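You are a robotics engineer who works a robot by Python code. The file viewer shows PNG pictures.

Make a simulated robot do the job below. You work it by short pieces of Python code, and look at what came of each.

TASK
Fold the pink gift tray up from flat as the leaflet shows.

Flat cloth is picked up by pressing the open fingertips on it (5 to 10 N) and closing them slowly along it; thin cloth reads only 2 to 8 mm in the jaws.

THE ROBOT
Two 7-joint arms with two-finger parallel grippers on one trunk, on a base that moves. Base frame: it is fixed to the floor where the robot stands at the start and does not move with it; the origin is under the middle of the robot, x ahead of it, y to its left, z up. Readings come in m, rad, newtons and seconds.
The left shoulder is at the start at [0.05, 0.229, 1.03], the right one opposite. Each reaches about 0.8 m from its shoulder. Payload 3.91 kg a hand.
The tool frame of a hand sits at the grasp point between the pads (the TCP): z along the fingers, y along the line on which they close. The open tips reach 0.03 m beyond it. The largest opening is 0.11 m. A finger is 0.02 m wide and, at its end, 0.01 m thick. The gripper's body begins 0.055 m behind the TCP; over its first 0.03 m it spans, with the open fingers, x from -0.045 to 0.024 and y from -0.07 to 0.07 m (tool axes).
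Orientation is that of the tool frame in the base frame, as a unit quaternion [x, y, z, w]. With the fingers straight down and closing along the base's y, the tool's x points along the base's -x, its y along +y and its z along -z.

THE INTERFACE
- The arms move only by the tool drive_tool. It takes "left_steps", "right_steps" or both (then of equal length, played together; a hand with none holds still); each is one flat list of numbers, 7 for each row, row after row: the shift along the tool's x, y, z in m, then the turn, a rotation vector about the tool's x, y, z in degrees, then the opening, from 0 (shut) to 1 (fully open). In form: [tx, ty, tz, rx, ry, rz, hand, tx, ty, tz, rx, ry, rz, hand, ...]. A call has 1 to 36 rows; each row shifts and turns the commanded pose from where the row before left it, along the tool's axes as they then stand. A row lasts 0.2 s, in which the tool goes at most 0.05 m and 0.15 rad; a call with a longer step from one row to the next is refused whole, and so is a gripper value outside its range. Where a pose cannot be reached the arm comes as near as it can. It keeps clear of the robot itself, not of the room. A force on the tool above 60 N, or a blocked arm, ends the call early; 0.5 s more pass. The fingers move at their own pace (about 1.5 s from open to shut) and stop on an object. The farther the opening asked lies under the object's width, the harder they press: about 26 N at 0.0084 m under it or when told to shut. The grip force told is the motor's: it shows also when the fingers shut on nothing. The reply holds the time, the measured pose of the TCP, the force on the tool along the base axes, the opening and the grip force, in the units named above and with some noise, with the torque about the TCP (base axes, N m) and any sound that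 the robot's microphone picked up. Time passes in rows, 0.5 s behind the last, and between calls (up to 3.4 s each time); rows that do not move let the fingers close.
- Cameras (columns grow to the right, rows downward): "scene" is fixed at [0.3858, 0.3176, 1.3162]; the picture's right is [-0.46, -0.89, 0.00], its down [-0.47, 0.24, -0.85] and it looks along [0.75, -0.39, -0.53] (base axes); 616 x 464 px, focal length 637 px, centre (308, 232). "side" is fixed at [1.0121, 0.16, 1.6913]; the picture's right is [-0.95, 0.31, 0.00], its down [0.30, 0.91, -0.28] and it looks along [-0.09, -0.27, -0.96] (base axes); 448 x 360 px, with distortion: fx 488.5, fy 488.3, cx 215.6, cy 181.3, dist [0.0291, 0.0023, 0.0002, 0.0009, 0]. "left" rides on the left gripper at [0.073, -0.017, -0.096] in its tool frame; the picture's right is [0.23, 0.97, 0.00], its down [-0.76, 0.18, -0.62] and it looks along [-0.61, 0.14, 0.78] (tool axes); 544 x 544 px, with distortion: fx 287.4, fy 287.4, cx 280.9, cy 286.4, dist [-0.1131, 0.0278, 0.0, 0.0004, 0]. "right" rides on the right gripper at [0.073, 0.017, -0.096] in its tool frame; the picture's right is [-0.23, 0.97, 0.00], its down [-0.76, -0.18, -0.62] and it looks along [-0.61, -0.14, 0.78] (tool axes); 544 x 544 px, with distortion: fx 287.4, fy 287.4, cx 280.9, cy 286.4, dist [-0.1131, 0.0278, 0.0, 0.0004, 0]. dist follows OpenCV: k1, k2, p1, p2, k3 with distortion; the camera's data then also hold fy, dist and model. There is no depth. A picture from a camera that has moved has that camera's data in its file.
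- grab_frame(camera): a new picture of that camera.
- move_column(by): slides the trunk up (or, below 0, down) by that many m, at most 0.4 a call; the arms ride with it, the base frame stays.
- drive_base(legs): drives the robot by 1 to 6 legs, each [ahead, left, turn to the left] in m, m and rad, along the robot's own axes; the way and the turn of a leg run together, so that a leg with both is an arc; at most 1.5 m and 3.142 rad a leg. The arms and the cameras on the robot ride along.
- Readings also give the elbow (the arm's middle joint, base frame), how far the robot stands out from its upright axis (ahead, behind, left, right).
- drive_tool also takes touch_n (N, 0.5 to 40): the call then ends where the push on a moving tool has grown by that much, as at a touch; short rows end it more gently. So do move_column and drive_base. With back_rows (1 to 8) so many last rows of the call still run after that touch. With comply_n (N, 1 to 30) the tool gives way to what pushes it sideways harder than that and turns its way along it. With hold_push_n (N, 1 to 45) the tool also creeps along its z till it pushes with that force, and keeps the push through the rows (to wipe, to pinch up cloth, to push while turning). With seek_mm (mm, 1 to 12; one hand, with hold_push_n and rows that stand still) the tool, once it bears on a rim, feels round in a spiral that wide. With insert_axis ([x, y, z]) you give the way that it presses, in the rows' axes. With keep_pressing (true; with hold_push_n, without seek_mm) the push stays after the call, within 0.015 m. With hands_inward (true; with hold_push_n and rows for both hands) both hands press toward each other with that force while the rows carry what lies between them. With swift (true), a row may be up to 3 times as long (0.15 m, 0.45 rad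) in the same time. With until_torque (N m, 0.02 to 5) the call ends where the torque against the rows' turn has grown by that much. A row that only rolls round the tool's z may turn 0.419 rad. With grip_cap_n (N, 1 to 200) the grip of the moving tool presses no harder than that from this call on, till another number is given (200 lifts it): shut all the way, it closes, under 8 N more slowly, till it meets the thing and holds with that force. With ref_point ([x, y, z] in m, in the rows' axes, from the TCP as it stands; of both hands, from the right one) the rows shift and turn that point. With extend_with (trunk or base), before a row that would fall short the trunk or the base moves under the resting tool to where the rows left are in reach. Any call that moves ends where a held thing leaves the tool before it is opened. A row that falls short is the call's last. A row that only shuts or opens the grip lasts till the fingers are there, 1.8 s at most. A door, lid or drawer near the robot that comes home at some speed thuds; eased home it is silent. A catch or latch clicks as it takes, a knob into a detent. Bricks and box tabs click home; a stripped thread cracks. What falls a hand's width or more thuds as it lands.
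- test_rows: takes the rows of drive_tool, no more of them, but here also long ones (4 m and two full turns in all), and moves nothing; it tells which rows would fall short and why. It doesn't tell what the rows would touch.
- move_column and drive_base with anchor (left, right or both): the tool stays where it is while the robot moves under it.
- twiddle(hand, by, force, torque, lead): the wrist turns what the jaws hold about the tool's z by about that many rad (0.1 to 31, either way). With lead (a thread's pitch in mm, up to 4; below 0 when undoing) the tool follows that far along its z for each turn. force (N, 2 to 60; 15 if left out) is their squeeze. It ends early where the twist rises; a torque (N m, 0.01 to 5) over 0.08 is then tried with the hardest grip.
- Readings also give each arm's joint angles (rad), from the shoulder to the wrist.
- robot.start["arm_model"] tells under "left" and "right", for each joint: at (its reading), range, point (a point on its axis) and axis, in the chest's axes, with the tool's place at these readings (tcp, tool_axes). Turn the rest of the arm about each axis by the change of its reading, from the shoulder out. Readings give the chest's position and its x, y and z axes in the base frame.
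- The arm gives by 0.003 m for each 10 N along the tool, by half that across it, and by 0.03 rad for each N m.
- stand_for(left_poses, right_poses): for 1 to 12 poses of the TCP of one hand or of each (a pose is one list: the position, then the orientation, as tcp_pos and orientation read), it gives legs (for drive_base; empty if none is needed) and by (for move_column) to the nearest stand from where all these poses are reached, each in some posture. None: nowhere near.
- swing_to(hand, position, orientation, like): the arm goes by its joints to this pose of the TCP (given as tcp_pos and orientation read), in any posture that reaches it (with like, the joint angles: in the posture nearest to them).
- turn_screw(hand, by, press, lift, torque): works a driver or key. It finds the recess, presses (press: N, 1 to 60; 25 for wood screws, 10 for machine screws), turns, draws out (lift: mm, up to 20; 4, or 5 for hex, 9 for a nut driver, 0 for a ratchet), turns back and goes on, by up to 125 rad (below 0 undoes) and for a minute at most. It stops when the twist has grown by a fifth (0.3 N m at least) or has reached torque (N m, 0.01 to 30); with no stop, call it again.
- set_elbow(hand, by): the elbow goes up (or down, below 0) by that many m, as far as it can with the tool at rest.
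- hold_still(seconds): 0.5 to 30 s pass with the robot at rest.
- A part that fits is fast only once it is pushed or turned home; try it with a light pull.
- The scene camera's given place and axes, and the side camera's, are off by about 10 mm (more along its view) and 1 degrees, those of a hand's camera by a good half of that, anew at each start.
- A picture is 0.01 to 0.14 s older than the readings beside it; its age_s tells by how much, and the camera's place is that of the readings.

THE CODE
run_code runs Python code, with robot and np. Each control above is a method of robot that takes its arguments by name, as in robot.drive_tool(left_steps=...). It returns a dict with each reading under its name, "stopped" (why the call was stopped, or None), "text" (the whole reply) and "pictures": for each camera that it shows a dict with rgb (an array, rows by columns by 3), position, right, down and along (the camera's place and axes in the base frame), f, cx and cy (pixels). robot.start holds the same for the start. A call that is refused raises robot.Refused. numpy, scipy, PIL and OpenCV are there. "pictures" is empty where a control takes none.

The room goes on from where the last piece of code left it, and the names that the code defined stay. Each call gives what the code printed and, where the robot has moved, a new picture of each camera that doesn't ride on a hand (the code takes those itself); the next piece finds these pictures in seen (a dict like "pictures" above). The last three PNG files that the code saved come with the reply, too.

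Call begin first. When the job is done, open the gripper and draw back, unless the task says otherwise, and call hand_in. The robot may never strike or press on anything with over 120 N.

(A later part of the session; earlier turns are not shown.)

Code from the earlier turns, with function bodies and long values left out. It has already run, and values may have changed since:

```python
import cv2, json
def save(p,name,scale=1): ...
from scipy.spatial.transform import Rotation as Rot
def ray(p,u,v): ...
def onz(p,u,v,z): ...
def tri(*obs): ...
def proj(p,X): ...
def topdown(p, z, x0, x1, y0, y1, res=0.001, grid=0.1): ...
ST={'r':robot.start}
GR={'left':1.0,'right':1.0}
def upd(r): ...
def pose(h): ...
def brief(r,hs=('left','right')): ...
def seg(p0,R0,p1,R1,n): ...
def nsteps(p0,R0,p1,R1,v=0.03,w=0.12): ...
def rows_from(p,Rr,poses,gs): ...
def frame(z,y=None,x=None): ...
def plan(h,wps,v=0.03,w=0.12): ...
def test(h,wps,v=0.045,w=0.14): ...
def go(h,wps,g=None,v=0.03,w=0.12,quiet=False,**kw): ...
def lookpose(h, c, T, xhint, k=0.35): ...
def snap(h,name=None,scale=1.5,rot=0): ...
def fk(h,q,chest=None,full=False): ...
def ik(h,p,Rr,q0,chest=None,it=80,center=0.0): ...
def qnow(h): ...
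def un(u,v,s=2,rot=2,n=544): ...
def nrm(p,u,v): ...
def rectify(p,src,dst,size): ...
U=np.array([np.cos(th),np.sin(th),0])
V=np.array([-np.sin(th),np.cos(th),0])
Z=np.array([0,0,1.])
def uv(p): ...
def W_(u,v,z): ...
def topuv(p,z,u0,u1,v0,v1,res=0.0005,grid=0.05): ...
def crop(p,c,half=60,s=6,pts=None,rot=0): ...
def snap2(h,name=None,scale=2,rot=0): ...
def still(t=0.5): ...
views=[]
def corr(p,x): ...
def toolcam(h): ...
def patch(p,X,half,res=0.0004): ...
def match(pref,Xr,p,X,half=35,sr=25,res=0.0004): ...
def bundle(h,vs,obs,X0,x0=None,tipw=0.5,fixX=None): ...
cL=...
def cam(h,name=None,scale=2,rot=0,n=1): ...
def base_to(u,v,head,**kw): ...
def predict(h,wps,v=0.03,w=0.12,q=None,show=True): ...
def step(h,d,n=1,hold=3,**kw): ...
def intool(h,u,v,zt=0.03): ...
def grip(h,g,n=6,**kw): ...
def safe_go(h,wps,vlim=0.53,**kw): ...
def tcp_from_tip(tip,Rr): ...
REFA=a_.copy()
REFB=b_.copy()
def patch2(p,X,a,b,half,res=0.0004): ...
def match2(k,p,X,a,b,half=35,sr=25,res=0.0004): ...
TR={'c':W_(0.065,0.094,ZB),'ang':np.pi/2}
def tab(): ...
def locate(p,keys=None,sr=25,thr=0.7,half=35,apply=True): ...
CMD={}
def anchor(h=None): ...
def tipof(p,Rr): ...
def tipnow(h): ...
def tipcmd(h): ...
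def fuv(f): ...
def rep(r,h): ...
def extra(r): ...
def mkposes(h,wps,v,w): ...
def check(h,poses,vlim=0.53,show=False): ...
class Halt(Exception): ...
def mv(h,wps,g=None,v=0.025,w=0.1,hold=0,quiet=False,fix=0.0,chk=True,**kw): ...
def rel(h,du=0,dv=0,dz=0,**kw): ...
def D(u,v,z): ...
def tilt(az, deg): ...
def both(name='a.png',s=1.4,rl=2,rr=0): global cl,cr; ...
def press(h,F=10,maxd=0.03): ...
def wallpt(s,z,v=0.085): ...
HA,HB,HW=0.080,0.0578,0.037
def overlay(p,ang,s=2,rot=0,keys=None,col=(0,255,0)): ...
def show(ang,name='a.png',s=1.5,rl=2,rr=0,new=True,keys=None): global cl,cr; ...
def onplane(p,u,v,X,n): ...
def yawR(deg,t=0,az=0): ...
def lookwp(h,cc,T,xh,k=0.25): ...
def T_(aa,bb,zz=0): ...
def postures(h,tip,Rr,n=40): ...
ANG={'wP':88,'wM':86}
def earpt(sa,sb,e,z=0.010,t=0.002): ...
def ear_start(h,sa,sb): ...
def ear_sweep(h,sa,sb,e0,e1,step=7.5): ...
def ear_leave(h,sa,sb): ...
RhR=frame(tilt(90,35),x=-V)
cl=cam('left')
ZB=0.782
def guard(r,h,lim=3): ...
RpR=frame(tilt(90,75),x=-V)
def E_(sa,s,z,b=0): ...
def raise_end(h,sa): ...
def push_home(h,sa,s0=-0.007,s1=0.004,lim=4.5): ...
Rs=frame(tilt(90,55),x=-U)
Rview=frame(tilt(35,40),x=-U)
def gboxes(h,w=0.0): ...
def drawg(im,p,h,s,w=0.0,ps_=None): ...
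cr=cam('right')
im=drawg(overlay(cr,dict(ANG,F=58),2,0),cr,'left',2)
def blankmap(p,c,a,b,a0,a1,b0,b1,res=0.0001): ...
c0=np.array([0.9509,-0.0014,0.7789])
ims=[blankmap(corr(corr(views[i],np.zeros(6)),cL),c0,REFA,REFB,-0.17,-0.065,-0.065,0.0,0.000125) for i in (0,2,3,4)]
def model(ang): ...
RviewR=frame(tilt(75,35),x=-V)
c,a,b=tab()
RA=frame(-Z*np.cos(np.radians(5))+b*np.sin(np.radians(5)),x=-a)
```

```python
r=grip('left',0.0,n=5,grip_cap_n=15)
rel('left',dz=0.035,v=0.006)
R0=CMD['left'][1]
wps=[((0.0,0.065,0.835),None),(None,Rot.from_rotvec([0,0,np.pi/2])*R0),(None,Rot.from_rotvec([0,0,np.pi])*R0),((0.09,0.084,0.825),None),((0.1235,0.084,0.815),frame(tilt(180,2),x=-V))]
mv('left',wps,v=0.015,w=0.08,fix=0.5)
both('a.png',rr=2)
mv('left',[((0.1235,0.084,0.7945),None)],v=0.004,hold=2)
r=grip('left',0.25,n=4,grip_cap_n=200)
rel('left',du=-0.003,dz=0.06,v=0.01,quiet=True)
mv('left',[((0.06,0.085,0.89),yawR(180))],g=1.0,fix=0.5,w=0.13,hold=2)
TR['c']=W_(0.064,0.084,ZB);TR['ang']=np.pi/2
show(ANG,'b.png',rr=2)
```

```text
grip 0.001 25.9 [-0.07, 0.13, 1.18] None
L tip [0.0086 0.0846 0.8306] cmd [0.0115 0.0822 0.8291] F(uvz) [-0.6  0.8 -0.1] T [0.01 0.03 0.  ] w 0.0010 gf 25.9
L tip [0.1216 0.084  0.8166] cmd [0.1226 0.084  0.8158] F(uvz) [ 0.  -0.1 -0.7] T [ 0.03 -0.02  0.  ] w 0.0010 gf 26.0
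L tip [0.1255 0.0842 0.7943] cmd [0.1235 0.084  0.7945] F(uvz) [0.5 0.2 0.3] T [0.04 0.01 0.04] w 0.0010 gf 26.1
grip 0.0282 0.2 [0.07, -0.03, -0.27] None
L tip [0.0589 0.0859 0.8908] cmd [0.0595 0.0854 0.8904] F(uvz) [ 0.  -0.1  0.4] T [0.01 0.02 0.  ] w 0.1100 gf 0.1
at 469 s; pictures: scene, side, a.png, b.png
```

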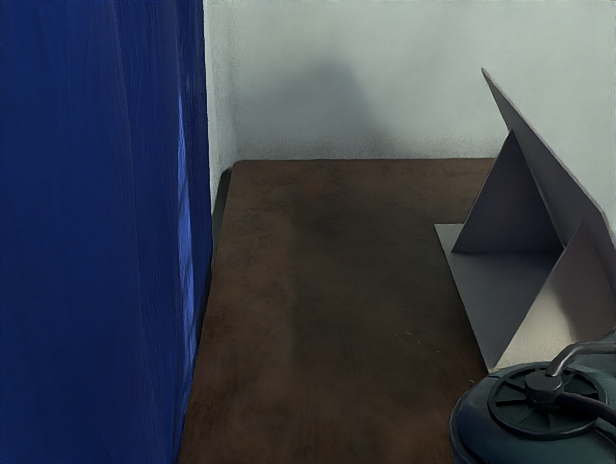

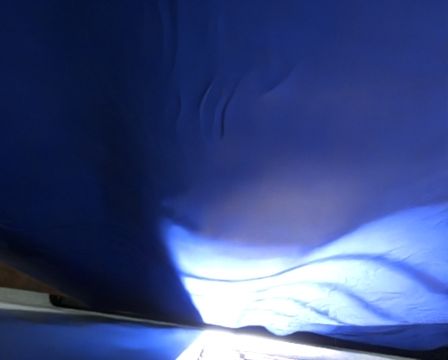

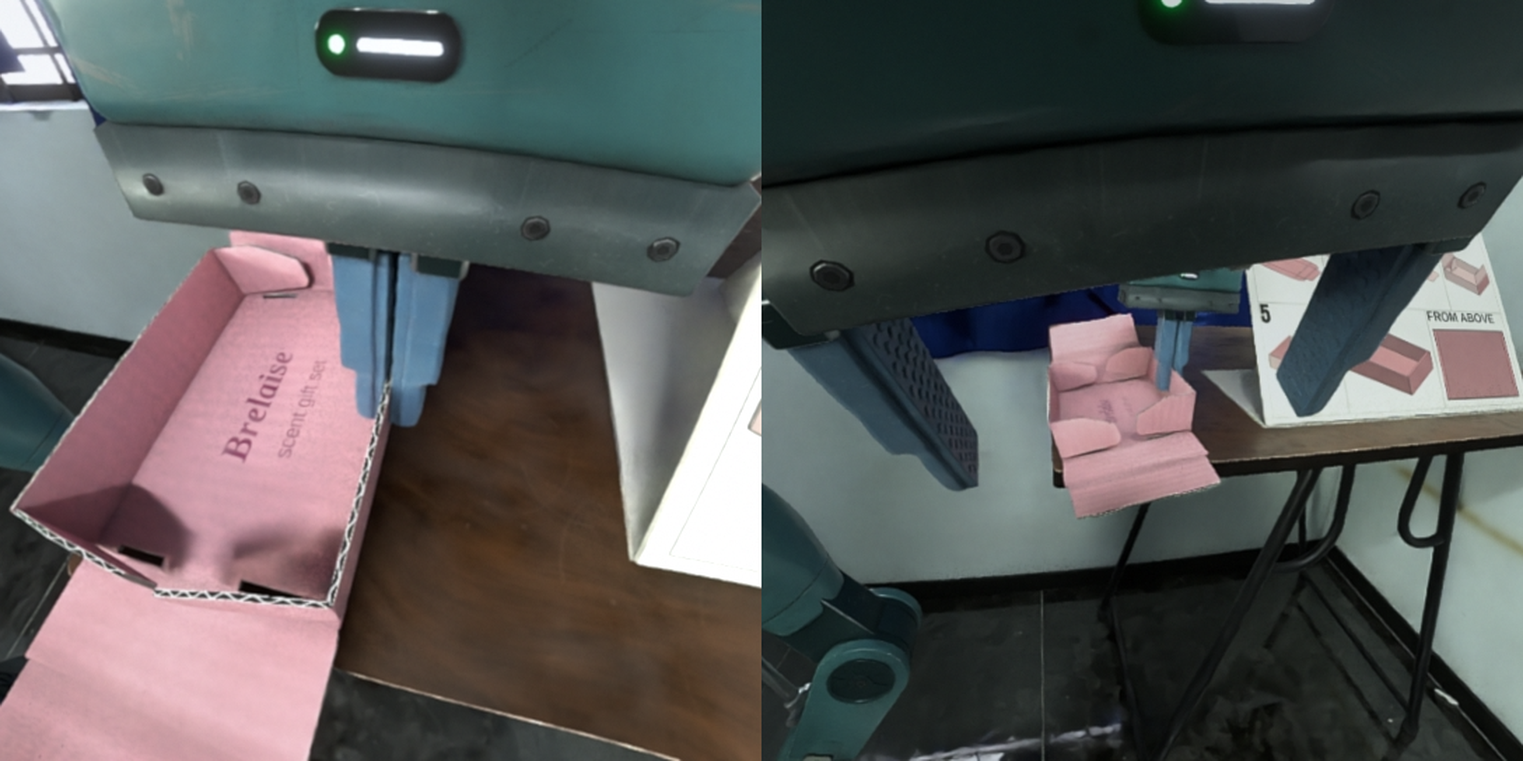

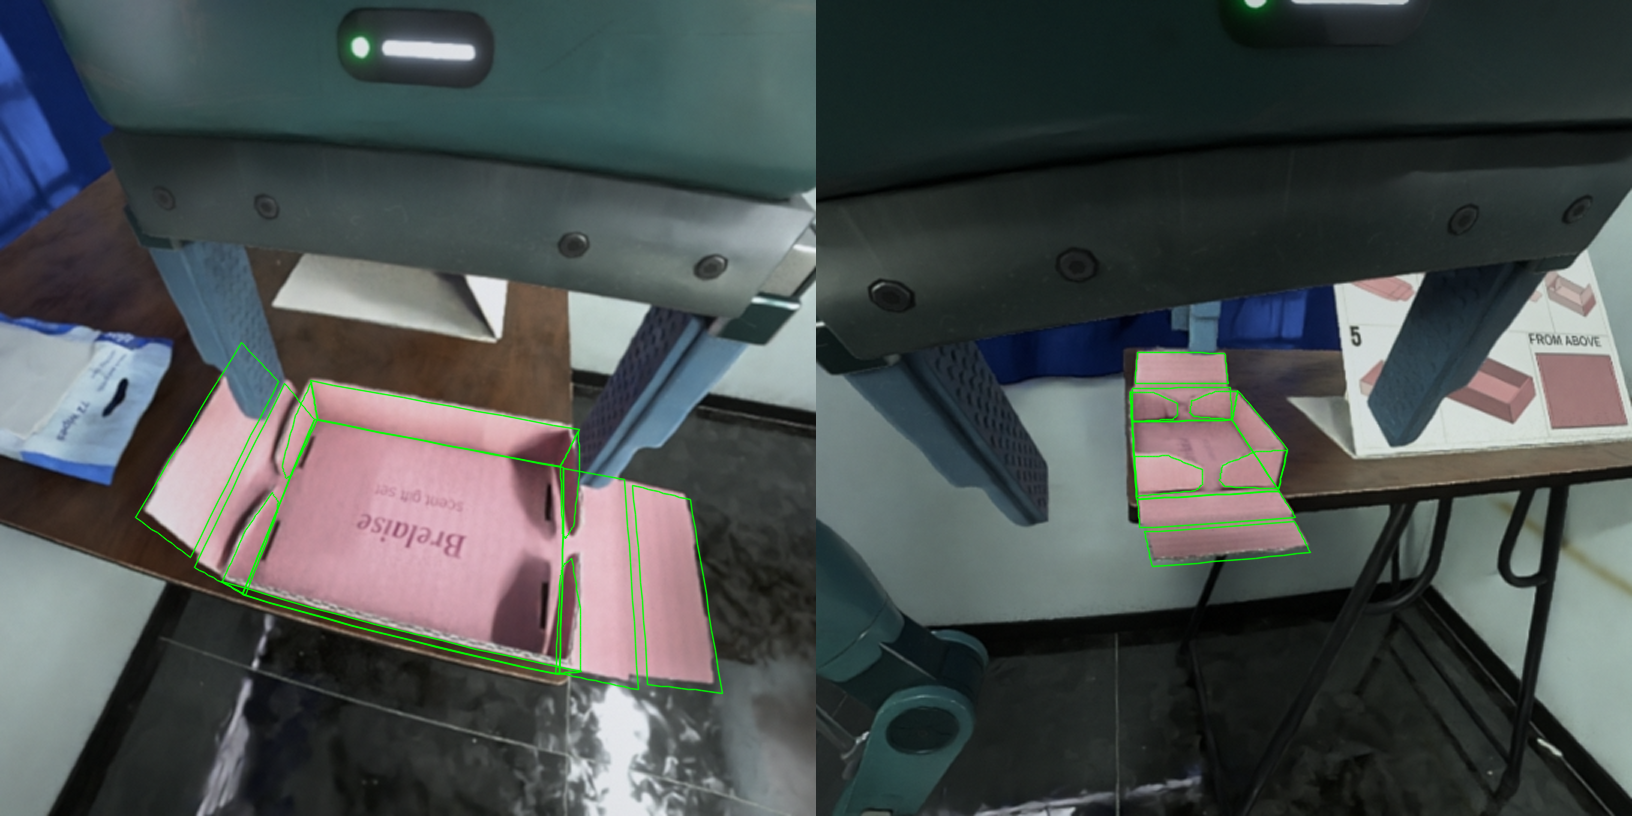

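```python
locate(cl,['s1','s2','s3','s4','txt'],sr=15,half=30,thr=0.6)
from scipy.spatial import cKDTree
def gpoints(h,w=0.0,d=0.008):
    out=[]
    for bx in gboxes(h,w):
        gs=[np.linspace(bx[2*i],bx[2*i+1],max(2,int(np.ceil((bx[2*i+1]-bx[2*i])/d))+1)) for i in range(3)]
        G=np.stack(np.meshgrid(*gs,indexing='ij'),-1);m=np.zeros(G.shape[:3],bool)
        m[[0,-1]]=1;m[:,[0,-1]]=1;m[:,:,[0,-1]]=1;out.append(G[m])
    return np.vstack(out)
def vpose(sa,f,camside,zo=0.016,so=-0.0042,l=0.022,w=None):
    c,a,b=tab();inw=-sa*a;f_=np.radians(f)
    O=np.array([so,zo]);o2=np.array([so+0.002,0.038])+0.005*np.array([np.sin(f_/2),np.cos(f_/2)])
    I=o2+l*np.array([np.sin(f_),np.cos(f_)])+0.002*np.array([-np.cos(f_),np.sin(f_)])
    d=I-O;op=np.linalg.norm(d);d/=op;m=O+d*(op if w is None else w)/2
    zax=inw*d[1]-Z*d[0]
    return E_(sa,m[0],m[1]),frame(zax,x=camside*np.cross(inw,Z)),op
def tray_points(ang,keys,d=0.006):
    out=[]
    for k in keys:
        P=np.array(model(ang)[k])
        for s_ in np.linspace(0,1,22):
            for t_ in np.linspace(0,1,8): out.append((P[0]*(1-t_)+P[1]*t_)*(1-s_)+(P[-1]*(1-t_)+P[-2]*t_)*s_)
    return np.array(out)
TP=cKDTree(np.vstack([tray_points(dict(ANG,F=f_),['wP','wM','F','fF']) for f_ in (62,72)]))
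GL=gpoints('left')
res=[]
for camside in (1,-1):
    RPts=[]
    for f in (0,45,90,135,180):
        t,Rr,op=vpose(-1,f,camside);RPts.append(tcp_from_tip(W_(*t),Rr)+Rr.apply(gpoints('right',op)))
        if camside==1: print(f,t,op,Rr.as_matrix()[:,2]@np.array([U,V,Z]).T,Rr.as_matrix()[:,0]@np.array([U,V,Z]).T)
    RT=cKDTree(np.vstack(RPts))
    for az in (0,-20,-40,-60,-90):
      for tl in (15,25,35,45):
        for roll in range(0,360,45):
            Rr=frame(tilt(az,tl),x=D(np.cos(np.radians(az+roll)),np.sin(np.radians(az+roll)),0))
            tip=W_(0.07,0.108,ZB+0.006);P=tcp_from_tip(tip,Rr)+Rr.apply(GL)
            d1=RT.query(P)[0].min();d2=TP.query(P)[0].min()
            res.append((min(d1,d2+0.01),camside,az,tl,roll,d1,d2))
res.sort(reverse=True)
for x in res[:25]: print(np.round(x,3))
```

```text
tray at [0.067  0.0866] ang 90.01 n 5 res mm {'s1': 1.2, 's2': 1.1, 's3': 1.0, 's4': 1.2, 'txt': 0.0}
0 [0.067  0.0024 0.8225] 0.049 [-0.0001  1.      0.    ] [ 1.      0.0001 -0.    ]
45 [0.067  0.0114 0.8198] 0.04718143315995697 [-0.0001  0.9239 -0.3827] [ 1.      0.0001 -0.    ]
90 [0.067  0.0161 0.8118] 0.03894112549695428 [-0.0001  0.7071 -0.7071] [ 1.      0.0001 -0.    ]
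135 [0.067  0.0142 0.8029] 0.025533589154109096 [-0.0001  0.3827 -0.9239] [ 1.      0.0001 -0.    ]
180 [0.067  0.0069 0.798 ] 0.009000000000000003 [ 0.  0. -1.] [1.     0.0001 0.    ]
[  0.026   1.    -90.     25.    180.      0.034   0.016]
[  0.026  -1.    -90.     25.    180.      0.034   0.016]
[  0.02    1.    -60.     25.    135.      0.023   0.01 ]
[  0.02   -1.    -60.     25.    135.      0.023   0.01 ]
[  0.02    1.    -20.     35.    135.      0.02    0.015]
[  0.02   -1.    -20.     35.    135.      0.02    0.015]
[  0.019   1.    -40.     25.    135.      0.019   0.012]
[  0.019  -1.    -40.     25.    135.      0.019   0.012]
[  0.016   1.    -90.     15.    180.      0.016   0.026]
[  0.016  -1.    -90.     15.    180.      0.016   0.026]
[  0.015   1.      0.     45.    180.      0.015   0.013]
[ 0.015  1.     0.    45.     0.     0.015  0.013]
[  0.015   1.    -60.     25.    180.      0.023   0.005]
[  0.015  -1.    -60.     25.    180.      0.023   0.005]
[  0.015   1.    -90.     35.    180.      0.053   0.005]
[  0.015  -1.    -90.     35.    180.      0.053   0.005]
[  0.014   1.    -20.     45.    135.      0.03    0.004]
[  0.014  -1.    -20.     45.    135.      0.03    0.004]
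[  0.014   1.    -40.     35.    135.      0.03    0.004]
[  0.014  -1.    -40.     35.    135.      0.03    0.004]
[  0.014   1.      0.     45.    135.      0.017   0.004]
[  0.014  -1.      0.     45.    135.      0.017   0.004]
[  0.013   1.    -40.     45.    135.      0.043   0.003]
[  0.013  -1.    -40.     45.    135.      0.043   0.003]
[  0.013   1.    -20.     45.    270.      0.013   0.006]
at 469 s; pictures: none, as the robot has not moved
```

```python
RH2=frame(tilt(-90,21),x=V)
mv('left',[((0.067,0.108,0.89),RH2)],g=0.0,fix=0.5,hold=3)
mv('left',[((0.067,0.108,0.802),RH2)],v=0.012,fix=0.5,hold=1)
press('left',15)
mv('right',[(T_(-0.22,0,0.06),RhR),(T_(-0.21,0,-0.03),RpR)],g=0.0,fix=0.5,hold=3)
raise_end('right',-1)
push_home('right',-1);rep(ST['r'],'left')
show(dict(ANG,N=92),'a.png',rr=2)
r=still(6)
mv('right',[(E_(-1,-0.04,0.019),None),(E_(-1,-0.07,0.035),None)],v=0.006,hold=1,fix=0.7)
for cs in (1,-1):
    wps=[(E_(-1,-0.07,0.04),vpose(-1,0,cs)[1])]+[vpose(-1,f,cs)[:2] for f in range(0,181,15)]
    check('right',mkposes('right',wps,0.03,0.12),show=True)
```

```text
L tip [0.0676 0.107  0.8906] cmd [0.0673 0.1075 0.8903] F(uvz) [-0.2  0.2  0.1] T [ 0.04 -0.    0.03] w 0.0000 gf 18.3
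L tip [0.0679 0.1082 0.8023] cmd [0.0675 0.1081 0.8021] F(uvz) [-0.  -0.1  0.4] T [ 0.   -0.01 -0.01] w 0.0000 gf 17.9
  !! stopped in row 15 (left hand): the force on the tool changed by as much as was asked; the commanded pose now lies on the row's line, as far along as the tool got
L tip [0.0685 0.108  0.7861] cmd [0.0686 0.108  0.7791] F(uvz) [-3.3  0.1 14.3] T [-0.04  0.09 -0.03] w 0.0000 gf 17.9
R tip [ 0.0668 -0.1226  0.7546] cmd [ 0.0669 -0.123   0.7533] F(uvz) [ 0.1 -0.1 -0.1] T [-0.04  0.   -0.01] w 0.0000 gf 18.2
R tip [ 0.0674 -0.0185  0.7492] cmd [ 0.0672 -0.018   0.7506] F(uvz) [-0.6 -0.2 -0.1] T [0.01 0.   0.  ] w 0.0000 gf 18.4
R tip [ 0.0673 -0.0179  0.7801] cmd [ 0.067  -0.0174  0.78  ] F(uvz) [-0.1 -1.2 -2.5] T [-0.08 -0.   -0.02] w 0.0000 gf 18.7
R tip [ 0.0663 -0.0088  0.7971] cmd [ 0.067  -0.0084  0.796 ] F(uvz) [ 1.  -1.5 -0.3] T [ 0.03  0.   -0.02] w 0.0000 gf 18.4
R tip [ 0.0675 -0.0035  0.8001] cmd [ 0.067  -0.0024  0.8   ] F(uvz) [-0.3 -1.  -1. ] T [-0.05 -0.03  0.02] w 0.0000 gf 18.4
R tip [0.0677 0.0009 0.8012] cmd [ 0.067  -0.0004  0.801 ] F(uvz) [-0.9 -1.5  0.2] T [ 0.04 -0.    0.02] w 0.0000 gf 18.8
R tip [0.068  0.002  0.8001] cmd [0.067  0.0011 0.801 ] F(uvz) [-0.4 -1.2  0.6] T [0.03 0.01 0.06] w 0.0000 gf 18.8
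R tip [0.0693 0.0034 0.7991] cmd [0.067  0.0026 0.801 ] F(uvz) [-0.5 -1.6  0.7] T [0.02 0.02 0.02] w 0.0000 gf 18.7
R tip [0.0692 0.0037 0.7993] cmd [0.067  0.0041 0.801 ] F(uvz) [ 0.4 -3.  -0.1] T [-0.02 -0.02 -0.02] w 0.0000 gf 18.5
R tip [0.0686 0.0044 0.7994] cmd [0.067  0.0056 0.801 ] F(uvz) [ 0.5 -4.2 -0.6] T [ 0.03  0.01 -0.01] w 0.0000 gf 18.6
R tip [0.0687 0.0047 0.7994] cmd [0.067  0.0071 0.801 ] F(uvz) [ 0.4 -4.8 -0.1] T [-0.    0.03 -0.04] w 0.0000 gf 18.0
L tip [0.0696 0.1074 0.7849] cmd [0.0686 0.108  0.7791] F(uvz) [-2.5  0.4 13.9] T [ 0.01  0.09 -0.01] w 0.0000 gf 18.2
R tip [ 0.068  -0.0634  0.8171] cmd [ 0.0677 -0.0634  0.8171] F(uvz) [ 0.4 -1.   0. ] T [ 0.    0.04 -0.02] w 0.0000 gf 18.7
right pred err 0.1475 elbow vmax -0.248 zmin 0.858 q [ 0.87  0.03 -1.09  1.38  0.78 -1.78 -2.06] margins [1.26 0.43 1.47 0.92 0.97 0.23 0.  ]
right pred err 0.0000 elbow vmax -0.269 zmin 0.889 q [ 1.08  0.1  -1.38  1.38  1.07 -1.6   1.22] margins [1.5  0.5  1.19 0.92 0.69 0.41 1.6 ]
at 513 s; pictures: scene, side, a.png
```

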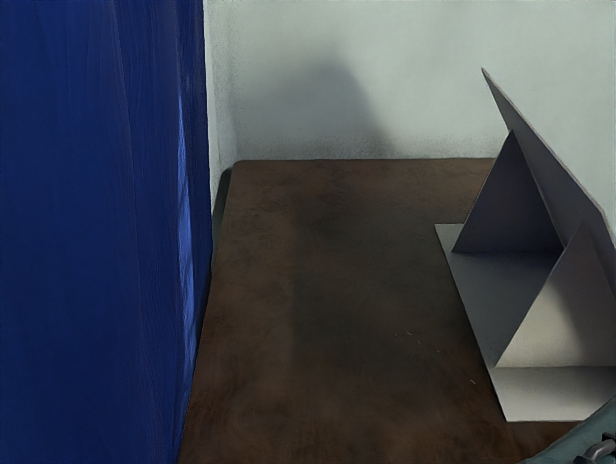

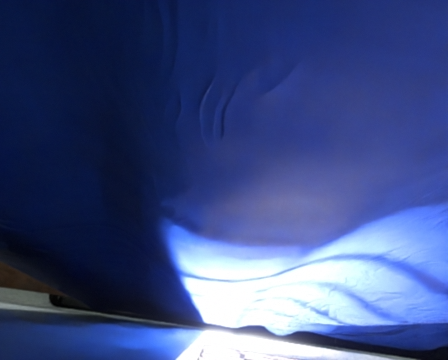

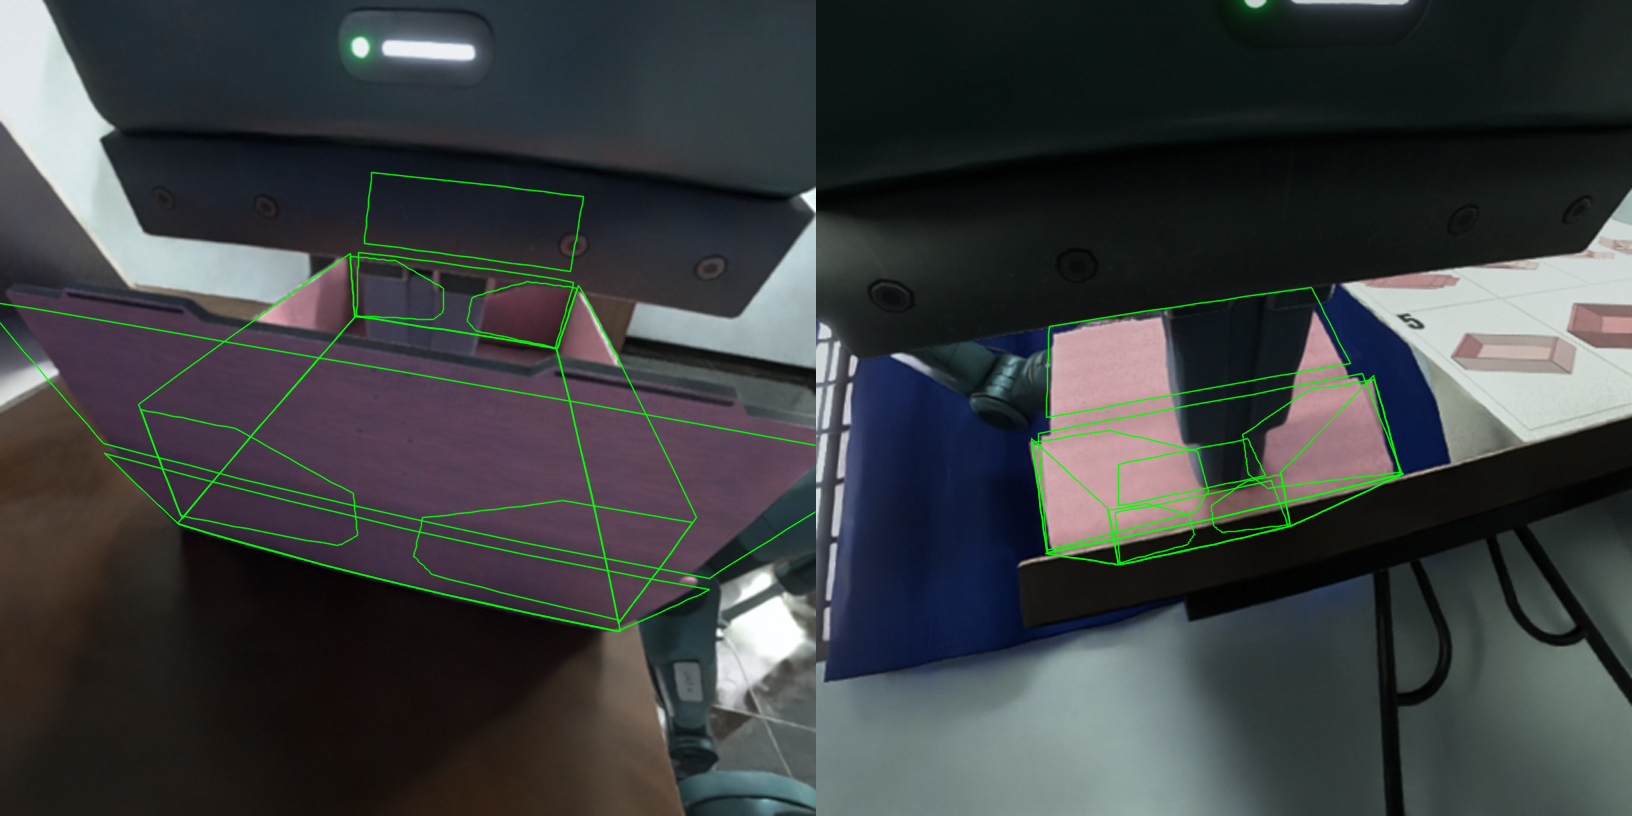

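```python
TR['c']=W_(0.067,0.0893,ZB)
t0,R0,op=vpose(-1,0,-1)
mv('right',[(E_(-1,-0.07,0.0405),R0)],g=0.048/0.11,fix=0.7,hold=2)
mv('right',[(E_(-1,-0.035,0.0405),R0)],v=0.008,fix=0.5,hold=2)
cr=cam('right');save(overlay(cr,dict(ANG,N=70),2,1),'a.png')
mv('right',[(E_(-1,-0.016,0.0405),R0),(E_(-1,-0.007,0.0405),R0)],v=0.003,hold=3)
cr=cam('right');save(overlay(cr,dict(ANG,N=87),2,1),'b.png')
```

```text
R tip [ 0.0652 -0.06    0.8231] cmd [ 0.0657 -0.0602  0.8229] F(uvz) [-0.   0.3  0.3] T [ 0.   -0.05  0.01] w 0.0476 gf 0.0
R tip [ 0.0686 -0.0251  0.8226] cmd [ 0.0678 -0.0254  0.8225] F(uvz) [-0.5  0.4  0.1] T [-0.01  0.   -0.02] w 0.0476 gf 0.1
R tip [0.0663 0.0027 0.8231] cmd [0.067  0.0023 0.8225] F(uvz) [ 0.1 -0.1  0.3] T [-0.02  0.   -0.02] w 0.0476 gf 0.1
at 521 s; pictures: scene, side, a.png, b.png
```

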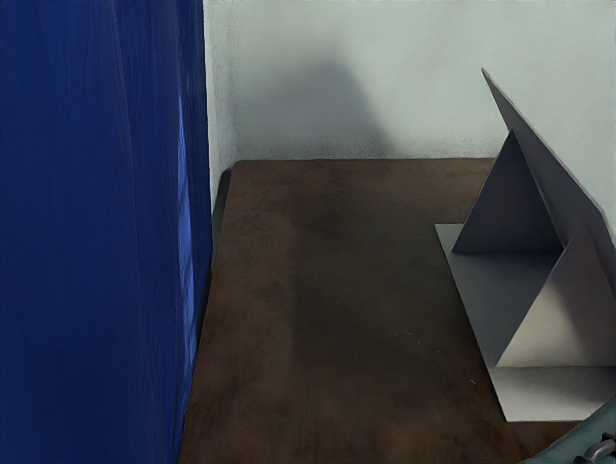

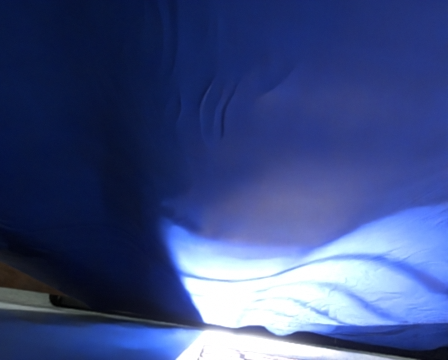

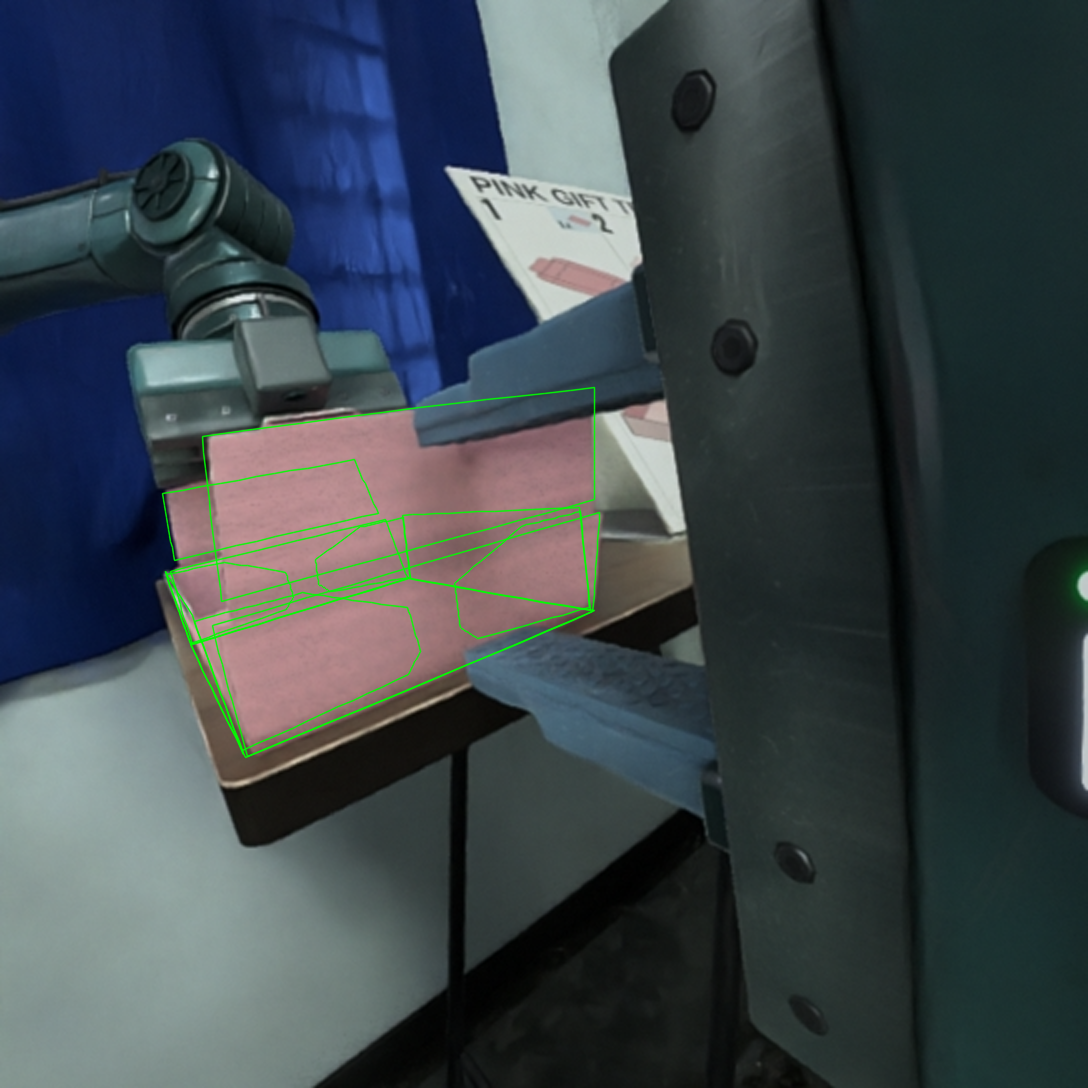

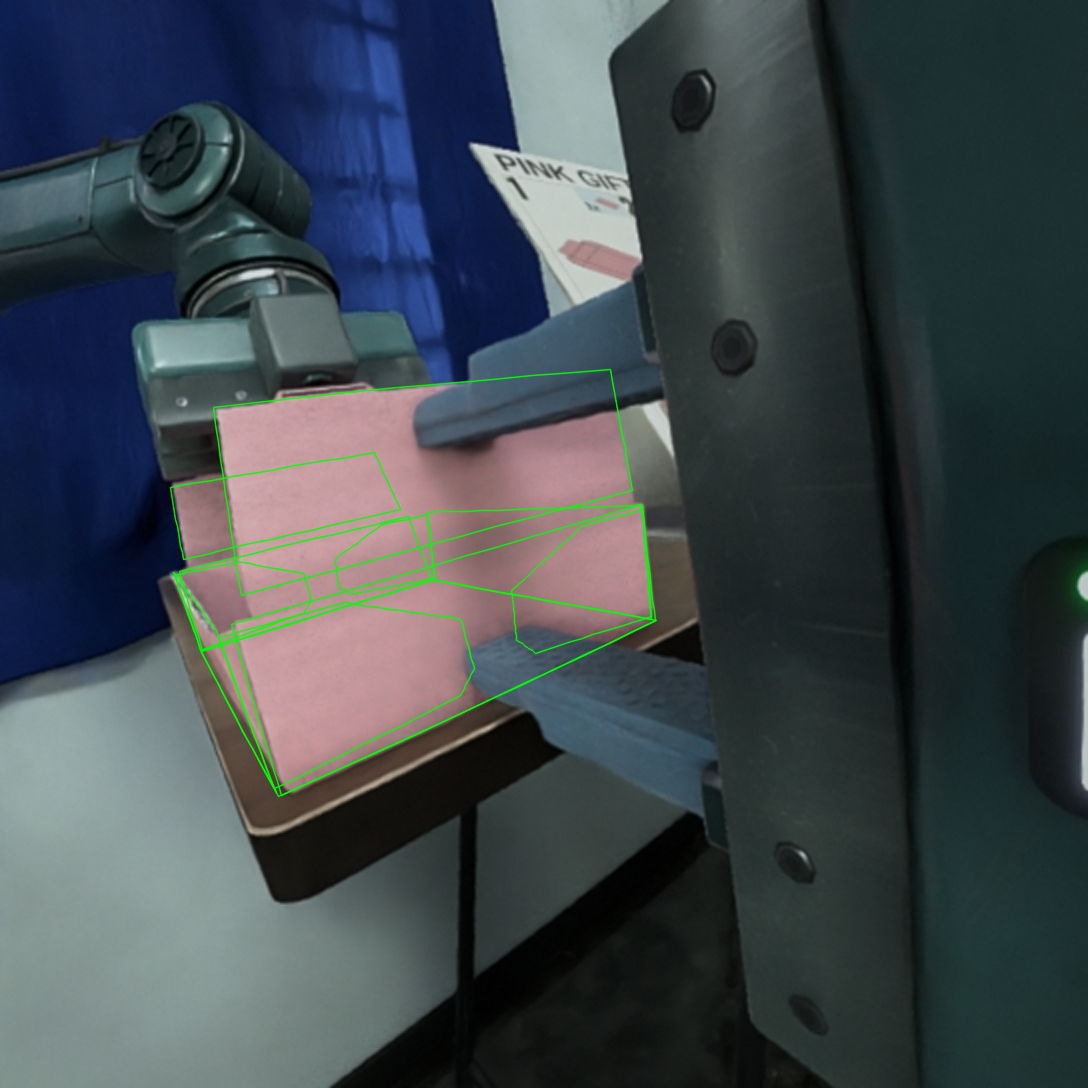

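```python
from scipy.optimize import brentq
SO=-0.0048
def fof(w,**kw): return brentq(lambda f:vpose(1,f,-1,**kw)[2]-w,0,180)
VS={'f':0}
def vstage(sa,f1,wnew=None,lim=9,step=4,**kw):
    # turn to f1 with the present opening, centred for the opening to come, then close to it
    w=GR['right']*0.11;f0=VS['f'];wn=wnew or w
    fs=np.linspace(f0,f1,max(2,int(np.ceil(abs(f1-f0)/step))+1))[1:]
    wps=[]
    for i,f in enumerate(fs):
        k=(i+1)/len(fs);wps.append(vpose(sa,f,-1,so=SO,w=w+(wn-w)*k,**kw)[:2])
    r=mv('right',wps,v=0.003,w=0.05,hold=0 if wnew else 3,quiet=bool(wnew));VS['f']=f1
    if wnew: r=mv('right',[(None,None)],g=wnew/0.11,hold=3)
    guard(r,'right',lim);return r
vstage(-1,20);vstage(-1,40)
for w_ in (0.044,0.040):
    vstage(-1,fof(w_),w_);print(VS)
rep(ST['r'],'left')
cr=cam('right');save(overlay(cr,dict(ANG,N=90,fN=VS['f']),2,1),'a.png')
```

```text
R tip [0.0677 0.0067 0.8228] cmd [0.067  0.0087 0.8216] F(uvz) [ 0.5 -0.6  0.9] T [ 0.04 -0.   -0.01] w 0.0474 gf 0.4
R tip [0.0667 0.0119 0.8201] cmd [0.067  0.0127 0.8206] F(uvz) [-0.7 -1.   1.7] T [ 0.07 -0.    0.07] w 0.0478 gf 0.5
R tip [0.0675 0.0163 0.817 ] cmd [0.067  0.0166 0.8164] F(uvz) [ 0.5 -0.6  2. ] T [ 0.07 -0.03 -0.03] w 0.0437 gf 1.0
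{'f': 66.44352544399}
R tip [0.0674 0.0179 0.8127] cmd [0.067  0.0181 0.8127] F(uvz) [0.5 0.1 1.5] T [ 0.09 -0.01 -0.03] w 0.0399 gf 0.6
{'f': 85.60798713131442}
L tip [0.0699 0.1076 0.7849] cmd [0.0686 0.108  0.7791] F(uvz) [-1.7  0.6 13.4] T [ 0.01  0.07 -0.01] w 0.0000 gf 18.4
at 529 s; pictures: scene, side, a.png
```

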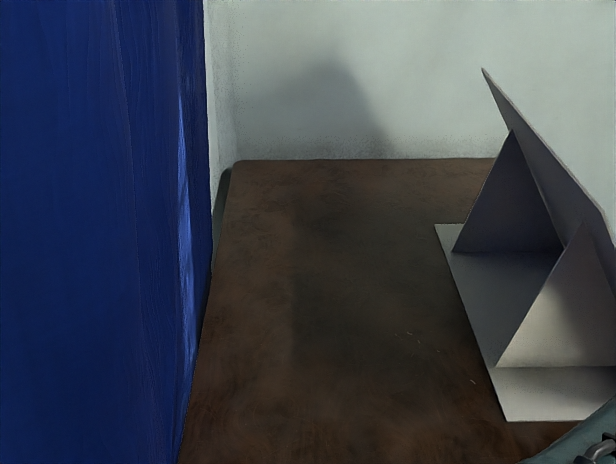

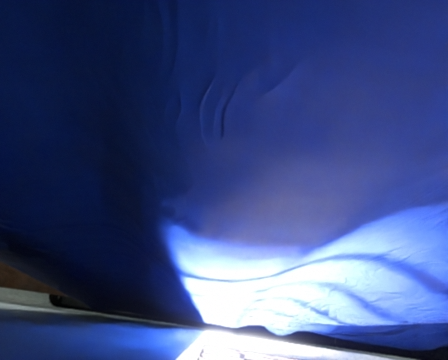

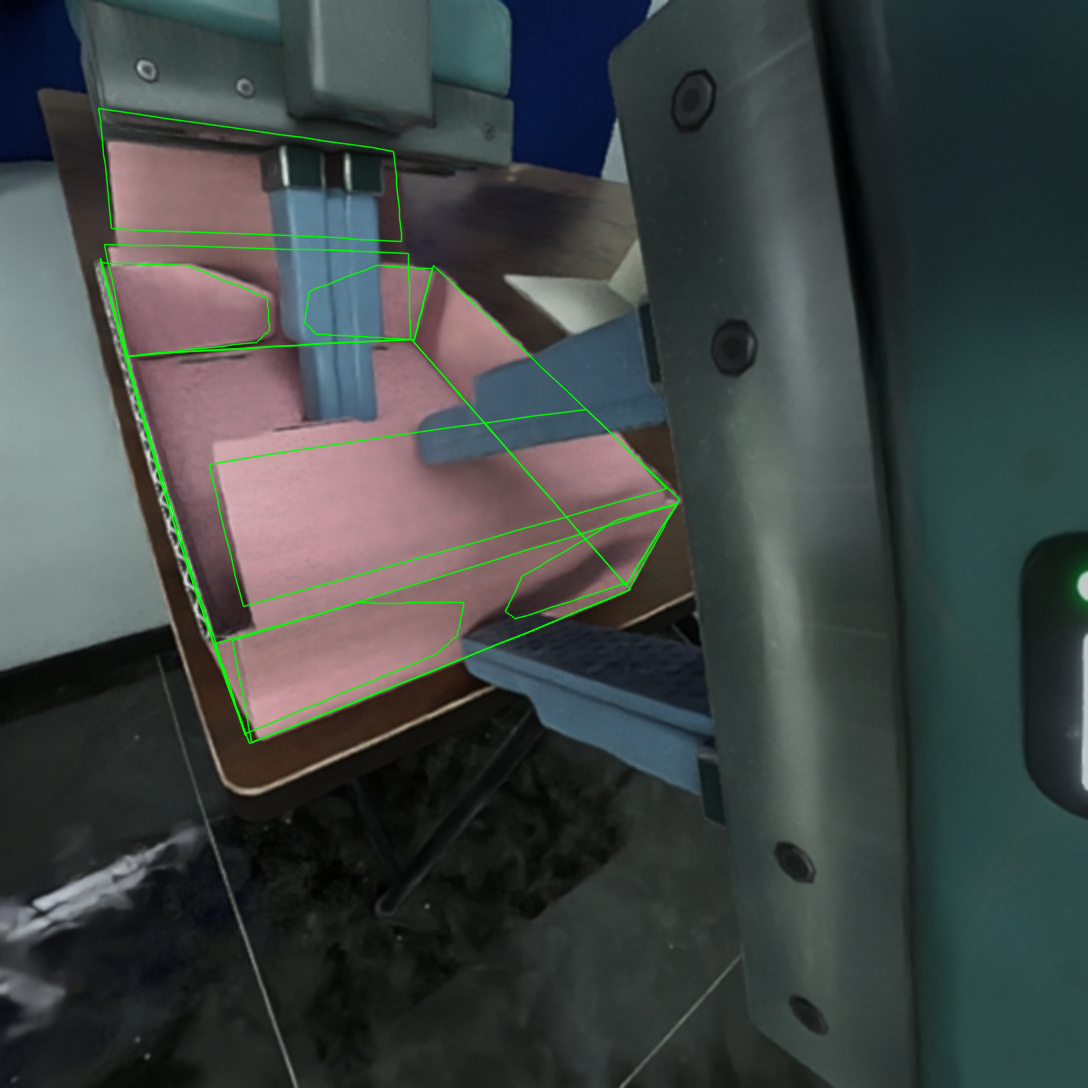

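```python
for w_ in (0.036,0.032,0.028,0.024):
    vstage(-1,fof(w_),w_);print(VS)
rep(ST['r'],'left')
cr=cam('right');save(overlay(cr,dict(ANG,N=90,fN=VS['f']),2,1),'a.png')
```

```text
R tip [0.0664 0.0175 0.8101] cmd [0.067  0.0184 0.8094] F(uvz) [-0.8  0.4  1.6] T [0.   0.   0.03] w 0.0362 gf 0.9
{'f': 101.26946286637497}
R tip [0.0669 0.0169 0.8066] cmd [0.067  0.018  0.8066] F(uvz) [0.8 0.4 2.4] T [ 0.1  -0.02 -0.01] w 0.0322 gf 1.3
{'f': 115.04833474961033}
R tip [0.0674 0.0172 0.8042] cmd [0.067  0.0171 0.8042] F(uvz) [-0.4  1.   1.4] T [0.03 0.   0.03] w 0.0284 gf 0.1
{'f': 127.64645578461429}
R tip [0.0676 0.0156 0.8014] cmd [0.067  0.0158 0.8022] F(uvz) [0.  1.3 1.1] T [0.05 0.04 0.02] w 0.0240 gf 1.2
{'f': 139.44805202260073}
L tip [0.07   0.1075 0.7849] cmd [0.0686 0.108  0.7791] F(uvz) [-1.7  0.2 13.7] T [0.03 0.08 0.02] w 0.0000 gf 18.1
at 538 s; pictures: scene, side, a.png
```

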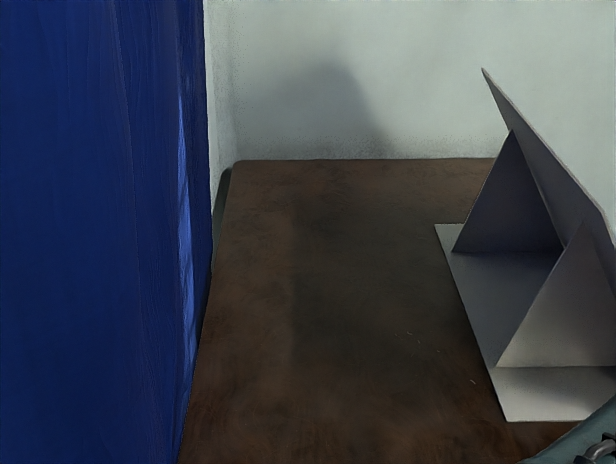

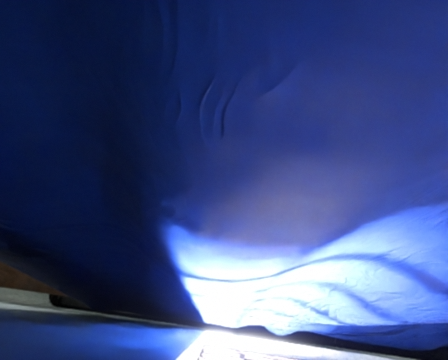

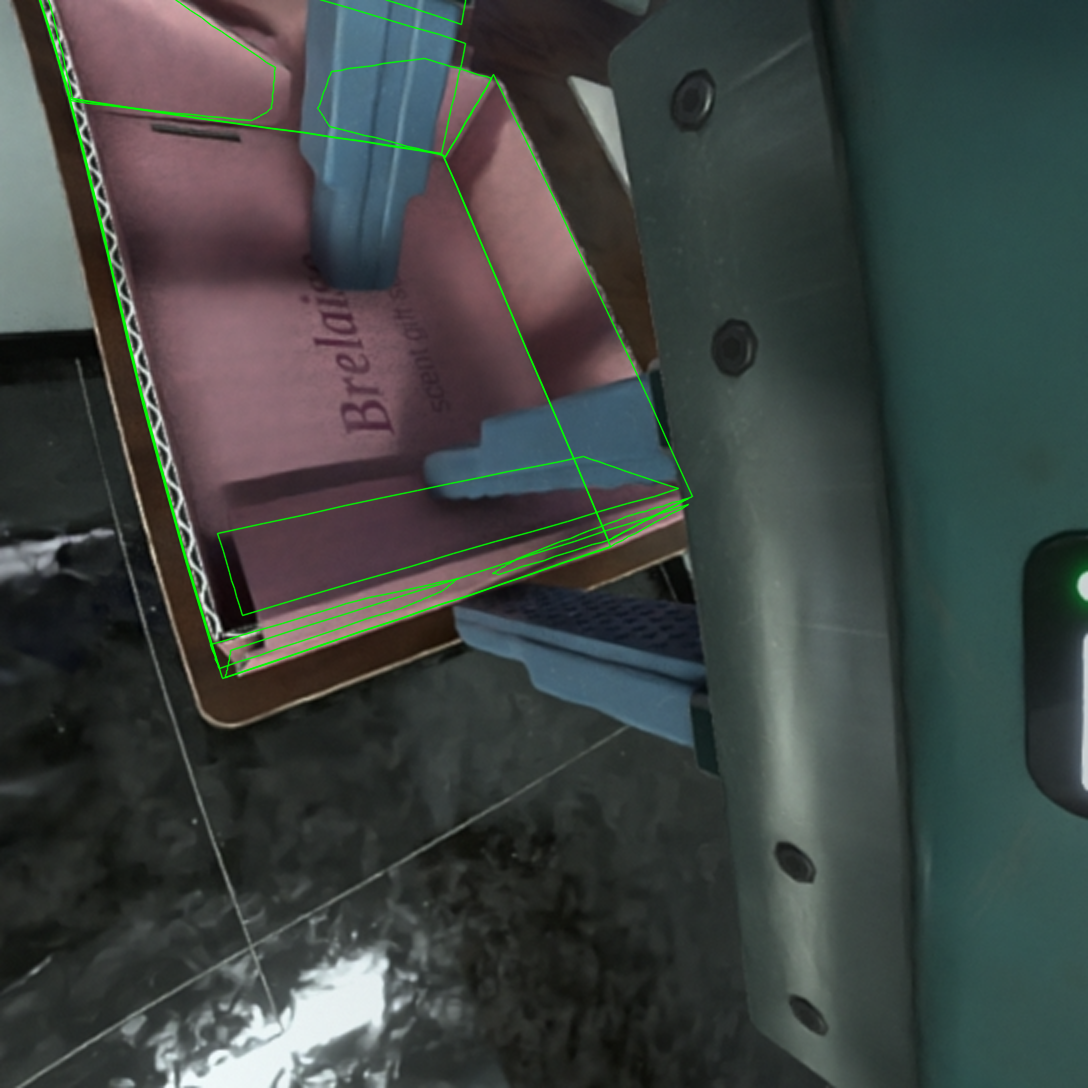

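```python
for w_ in (0.020,0.016,0.012):
    vstage(-1,fof(w_),w_);print(VS)
rep(ST['r'],'left')
cr=cam('right');save(np.ascontiguousarray(np.rot90(cr['rgb'],1)),'a.png',2)
```

```text
R tip [0.0669 0.0134 0.8005] cmd [0.067  0.0142 0.8005] F(uvz) [-0.4  1.8  0.9] T [0.05 0.06 0.02] w 0.0205 gf 1.1
{'f': 150.69492695194737}
R tip [0.0673 0.0132 0.7981] cmd [0.067  0.0124 0.7993] F(uvz) [-0.6  1.   1. ] T [0.05 0.04 0.03] w 0.0163 gf 1.2
{'f': 161.5553262347575}
R tip [0.0671 0.0117 0.7984] cmd [0.067  0.0105 0.7984] F(uvz) [-0.5  1.8  0.6] T [ 0.06  0.05 -0.02] w 0.0128 gf 1.3
{'f': 172.15642184124903}
L tip [0.07   0.1075 0.7849] cmd [0.0686 0.108  0.7791] F(uvz) [-1.5  0.2 13.2] T [-0.02  0.02 -0.06] w 0.0000 gf 17.9
at 544 s; pictures: scene, side, a.png
```

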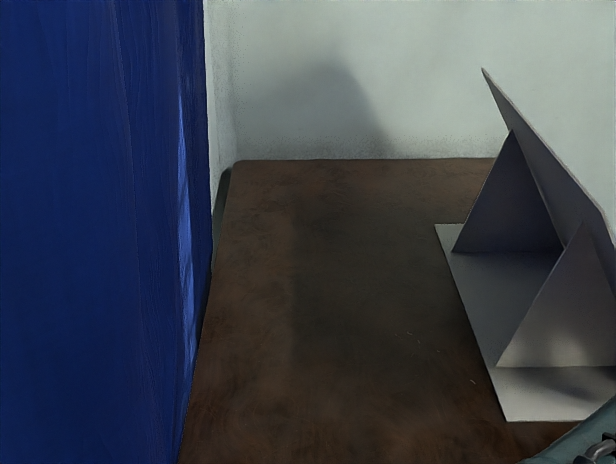

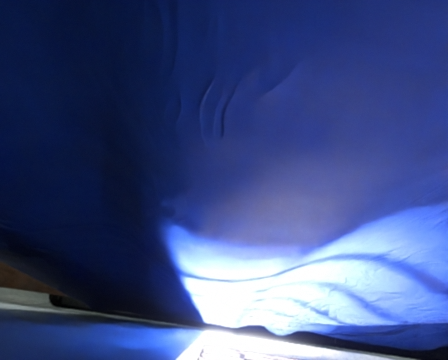

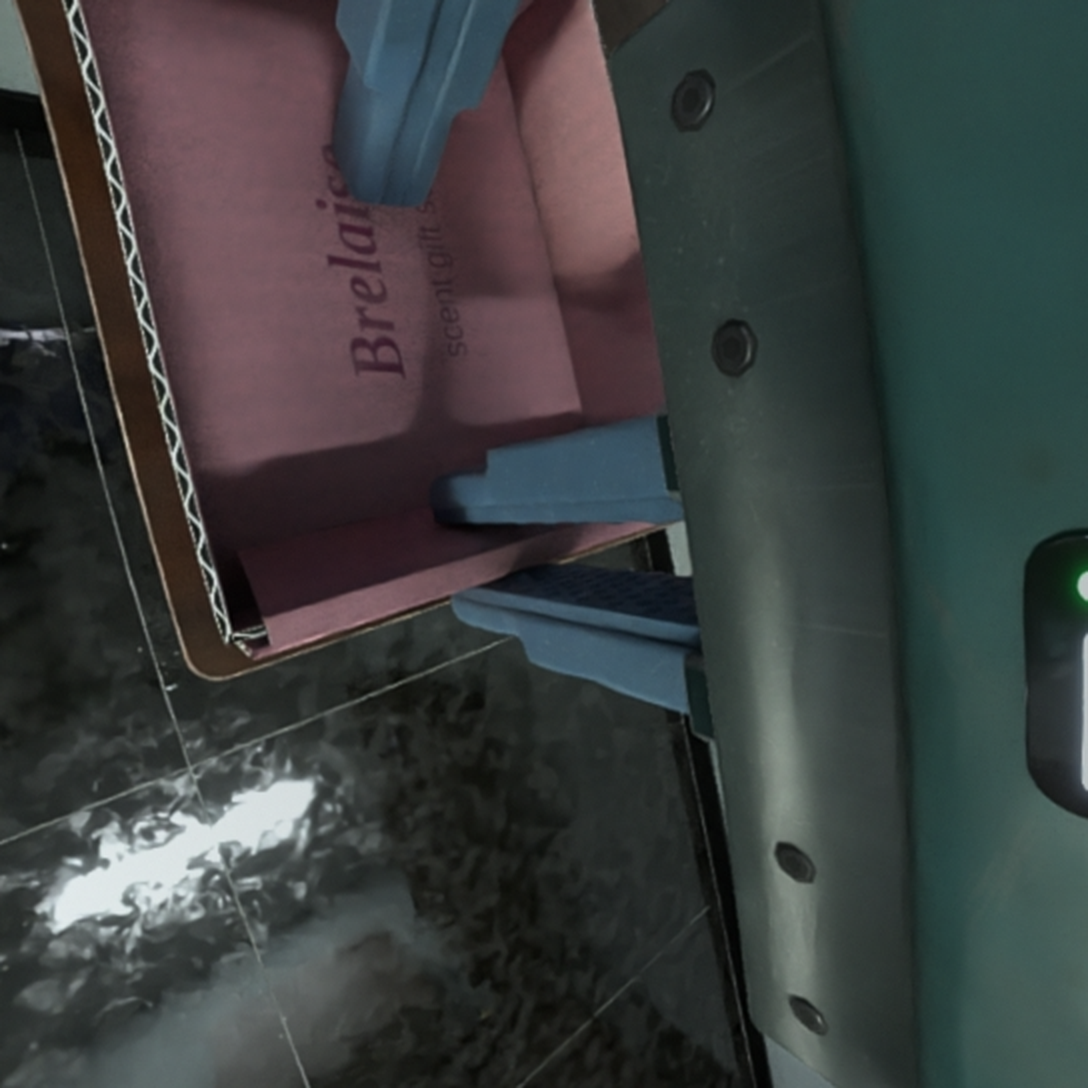

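```python
SO=-0.0043
r=vstage(-1,180,0.0085);print(r['text'][-300:])
r=mv('right',[(None,None)],g=0.005/0.11,hold=4)
rep(r,'left')
cr=cam('right');save(np.ascontiguousarray(np.rot90(cr['rgb'],1)),'a.png',2)
```

```text
R tip [0.0684 0.0114 0.7982] cmd [0.067  0.0093 0.798 ] F(uvz) [0.1 3.4 2.5] T [ 0.25 -0.04  0.  ] w 0.0114 gf 9.3
ut the tool's z of: [2.269, -4.189]
trunk travel left (down, up): [-0.383, 0.12]
robot x, y, heading: [0.0578, -0.0815, -0.456]
stands out: [0.501, 0.295, 0.503, 0.301]
chest position: [0.0532, -0.0787, 1.1636]
chest axes: [[0.8982, -0.4395, 0.0014], [0.4395, 0.8982, 0.0002], [-0.0014, 0.0005, 1.0]]
R tip [0.0675 0.0107 0.798 ] cmd [0.067  0.0093 0.798 ] F(uvz) [0.3 2.8 3.2] T [0.3  0.09 0.02] w 0.0097 gf 15.2
L tip [0.0702 0.1074 0.7849] cmd [0.0686 0.108  0.7791] F(uvz) [-1.5 -0.1 15.2] T [-0.01  0.05 -0.02] w 0.0000 gf 17.7
at 548 s; pictures: scene, side, a.png
```

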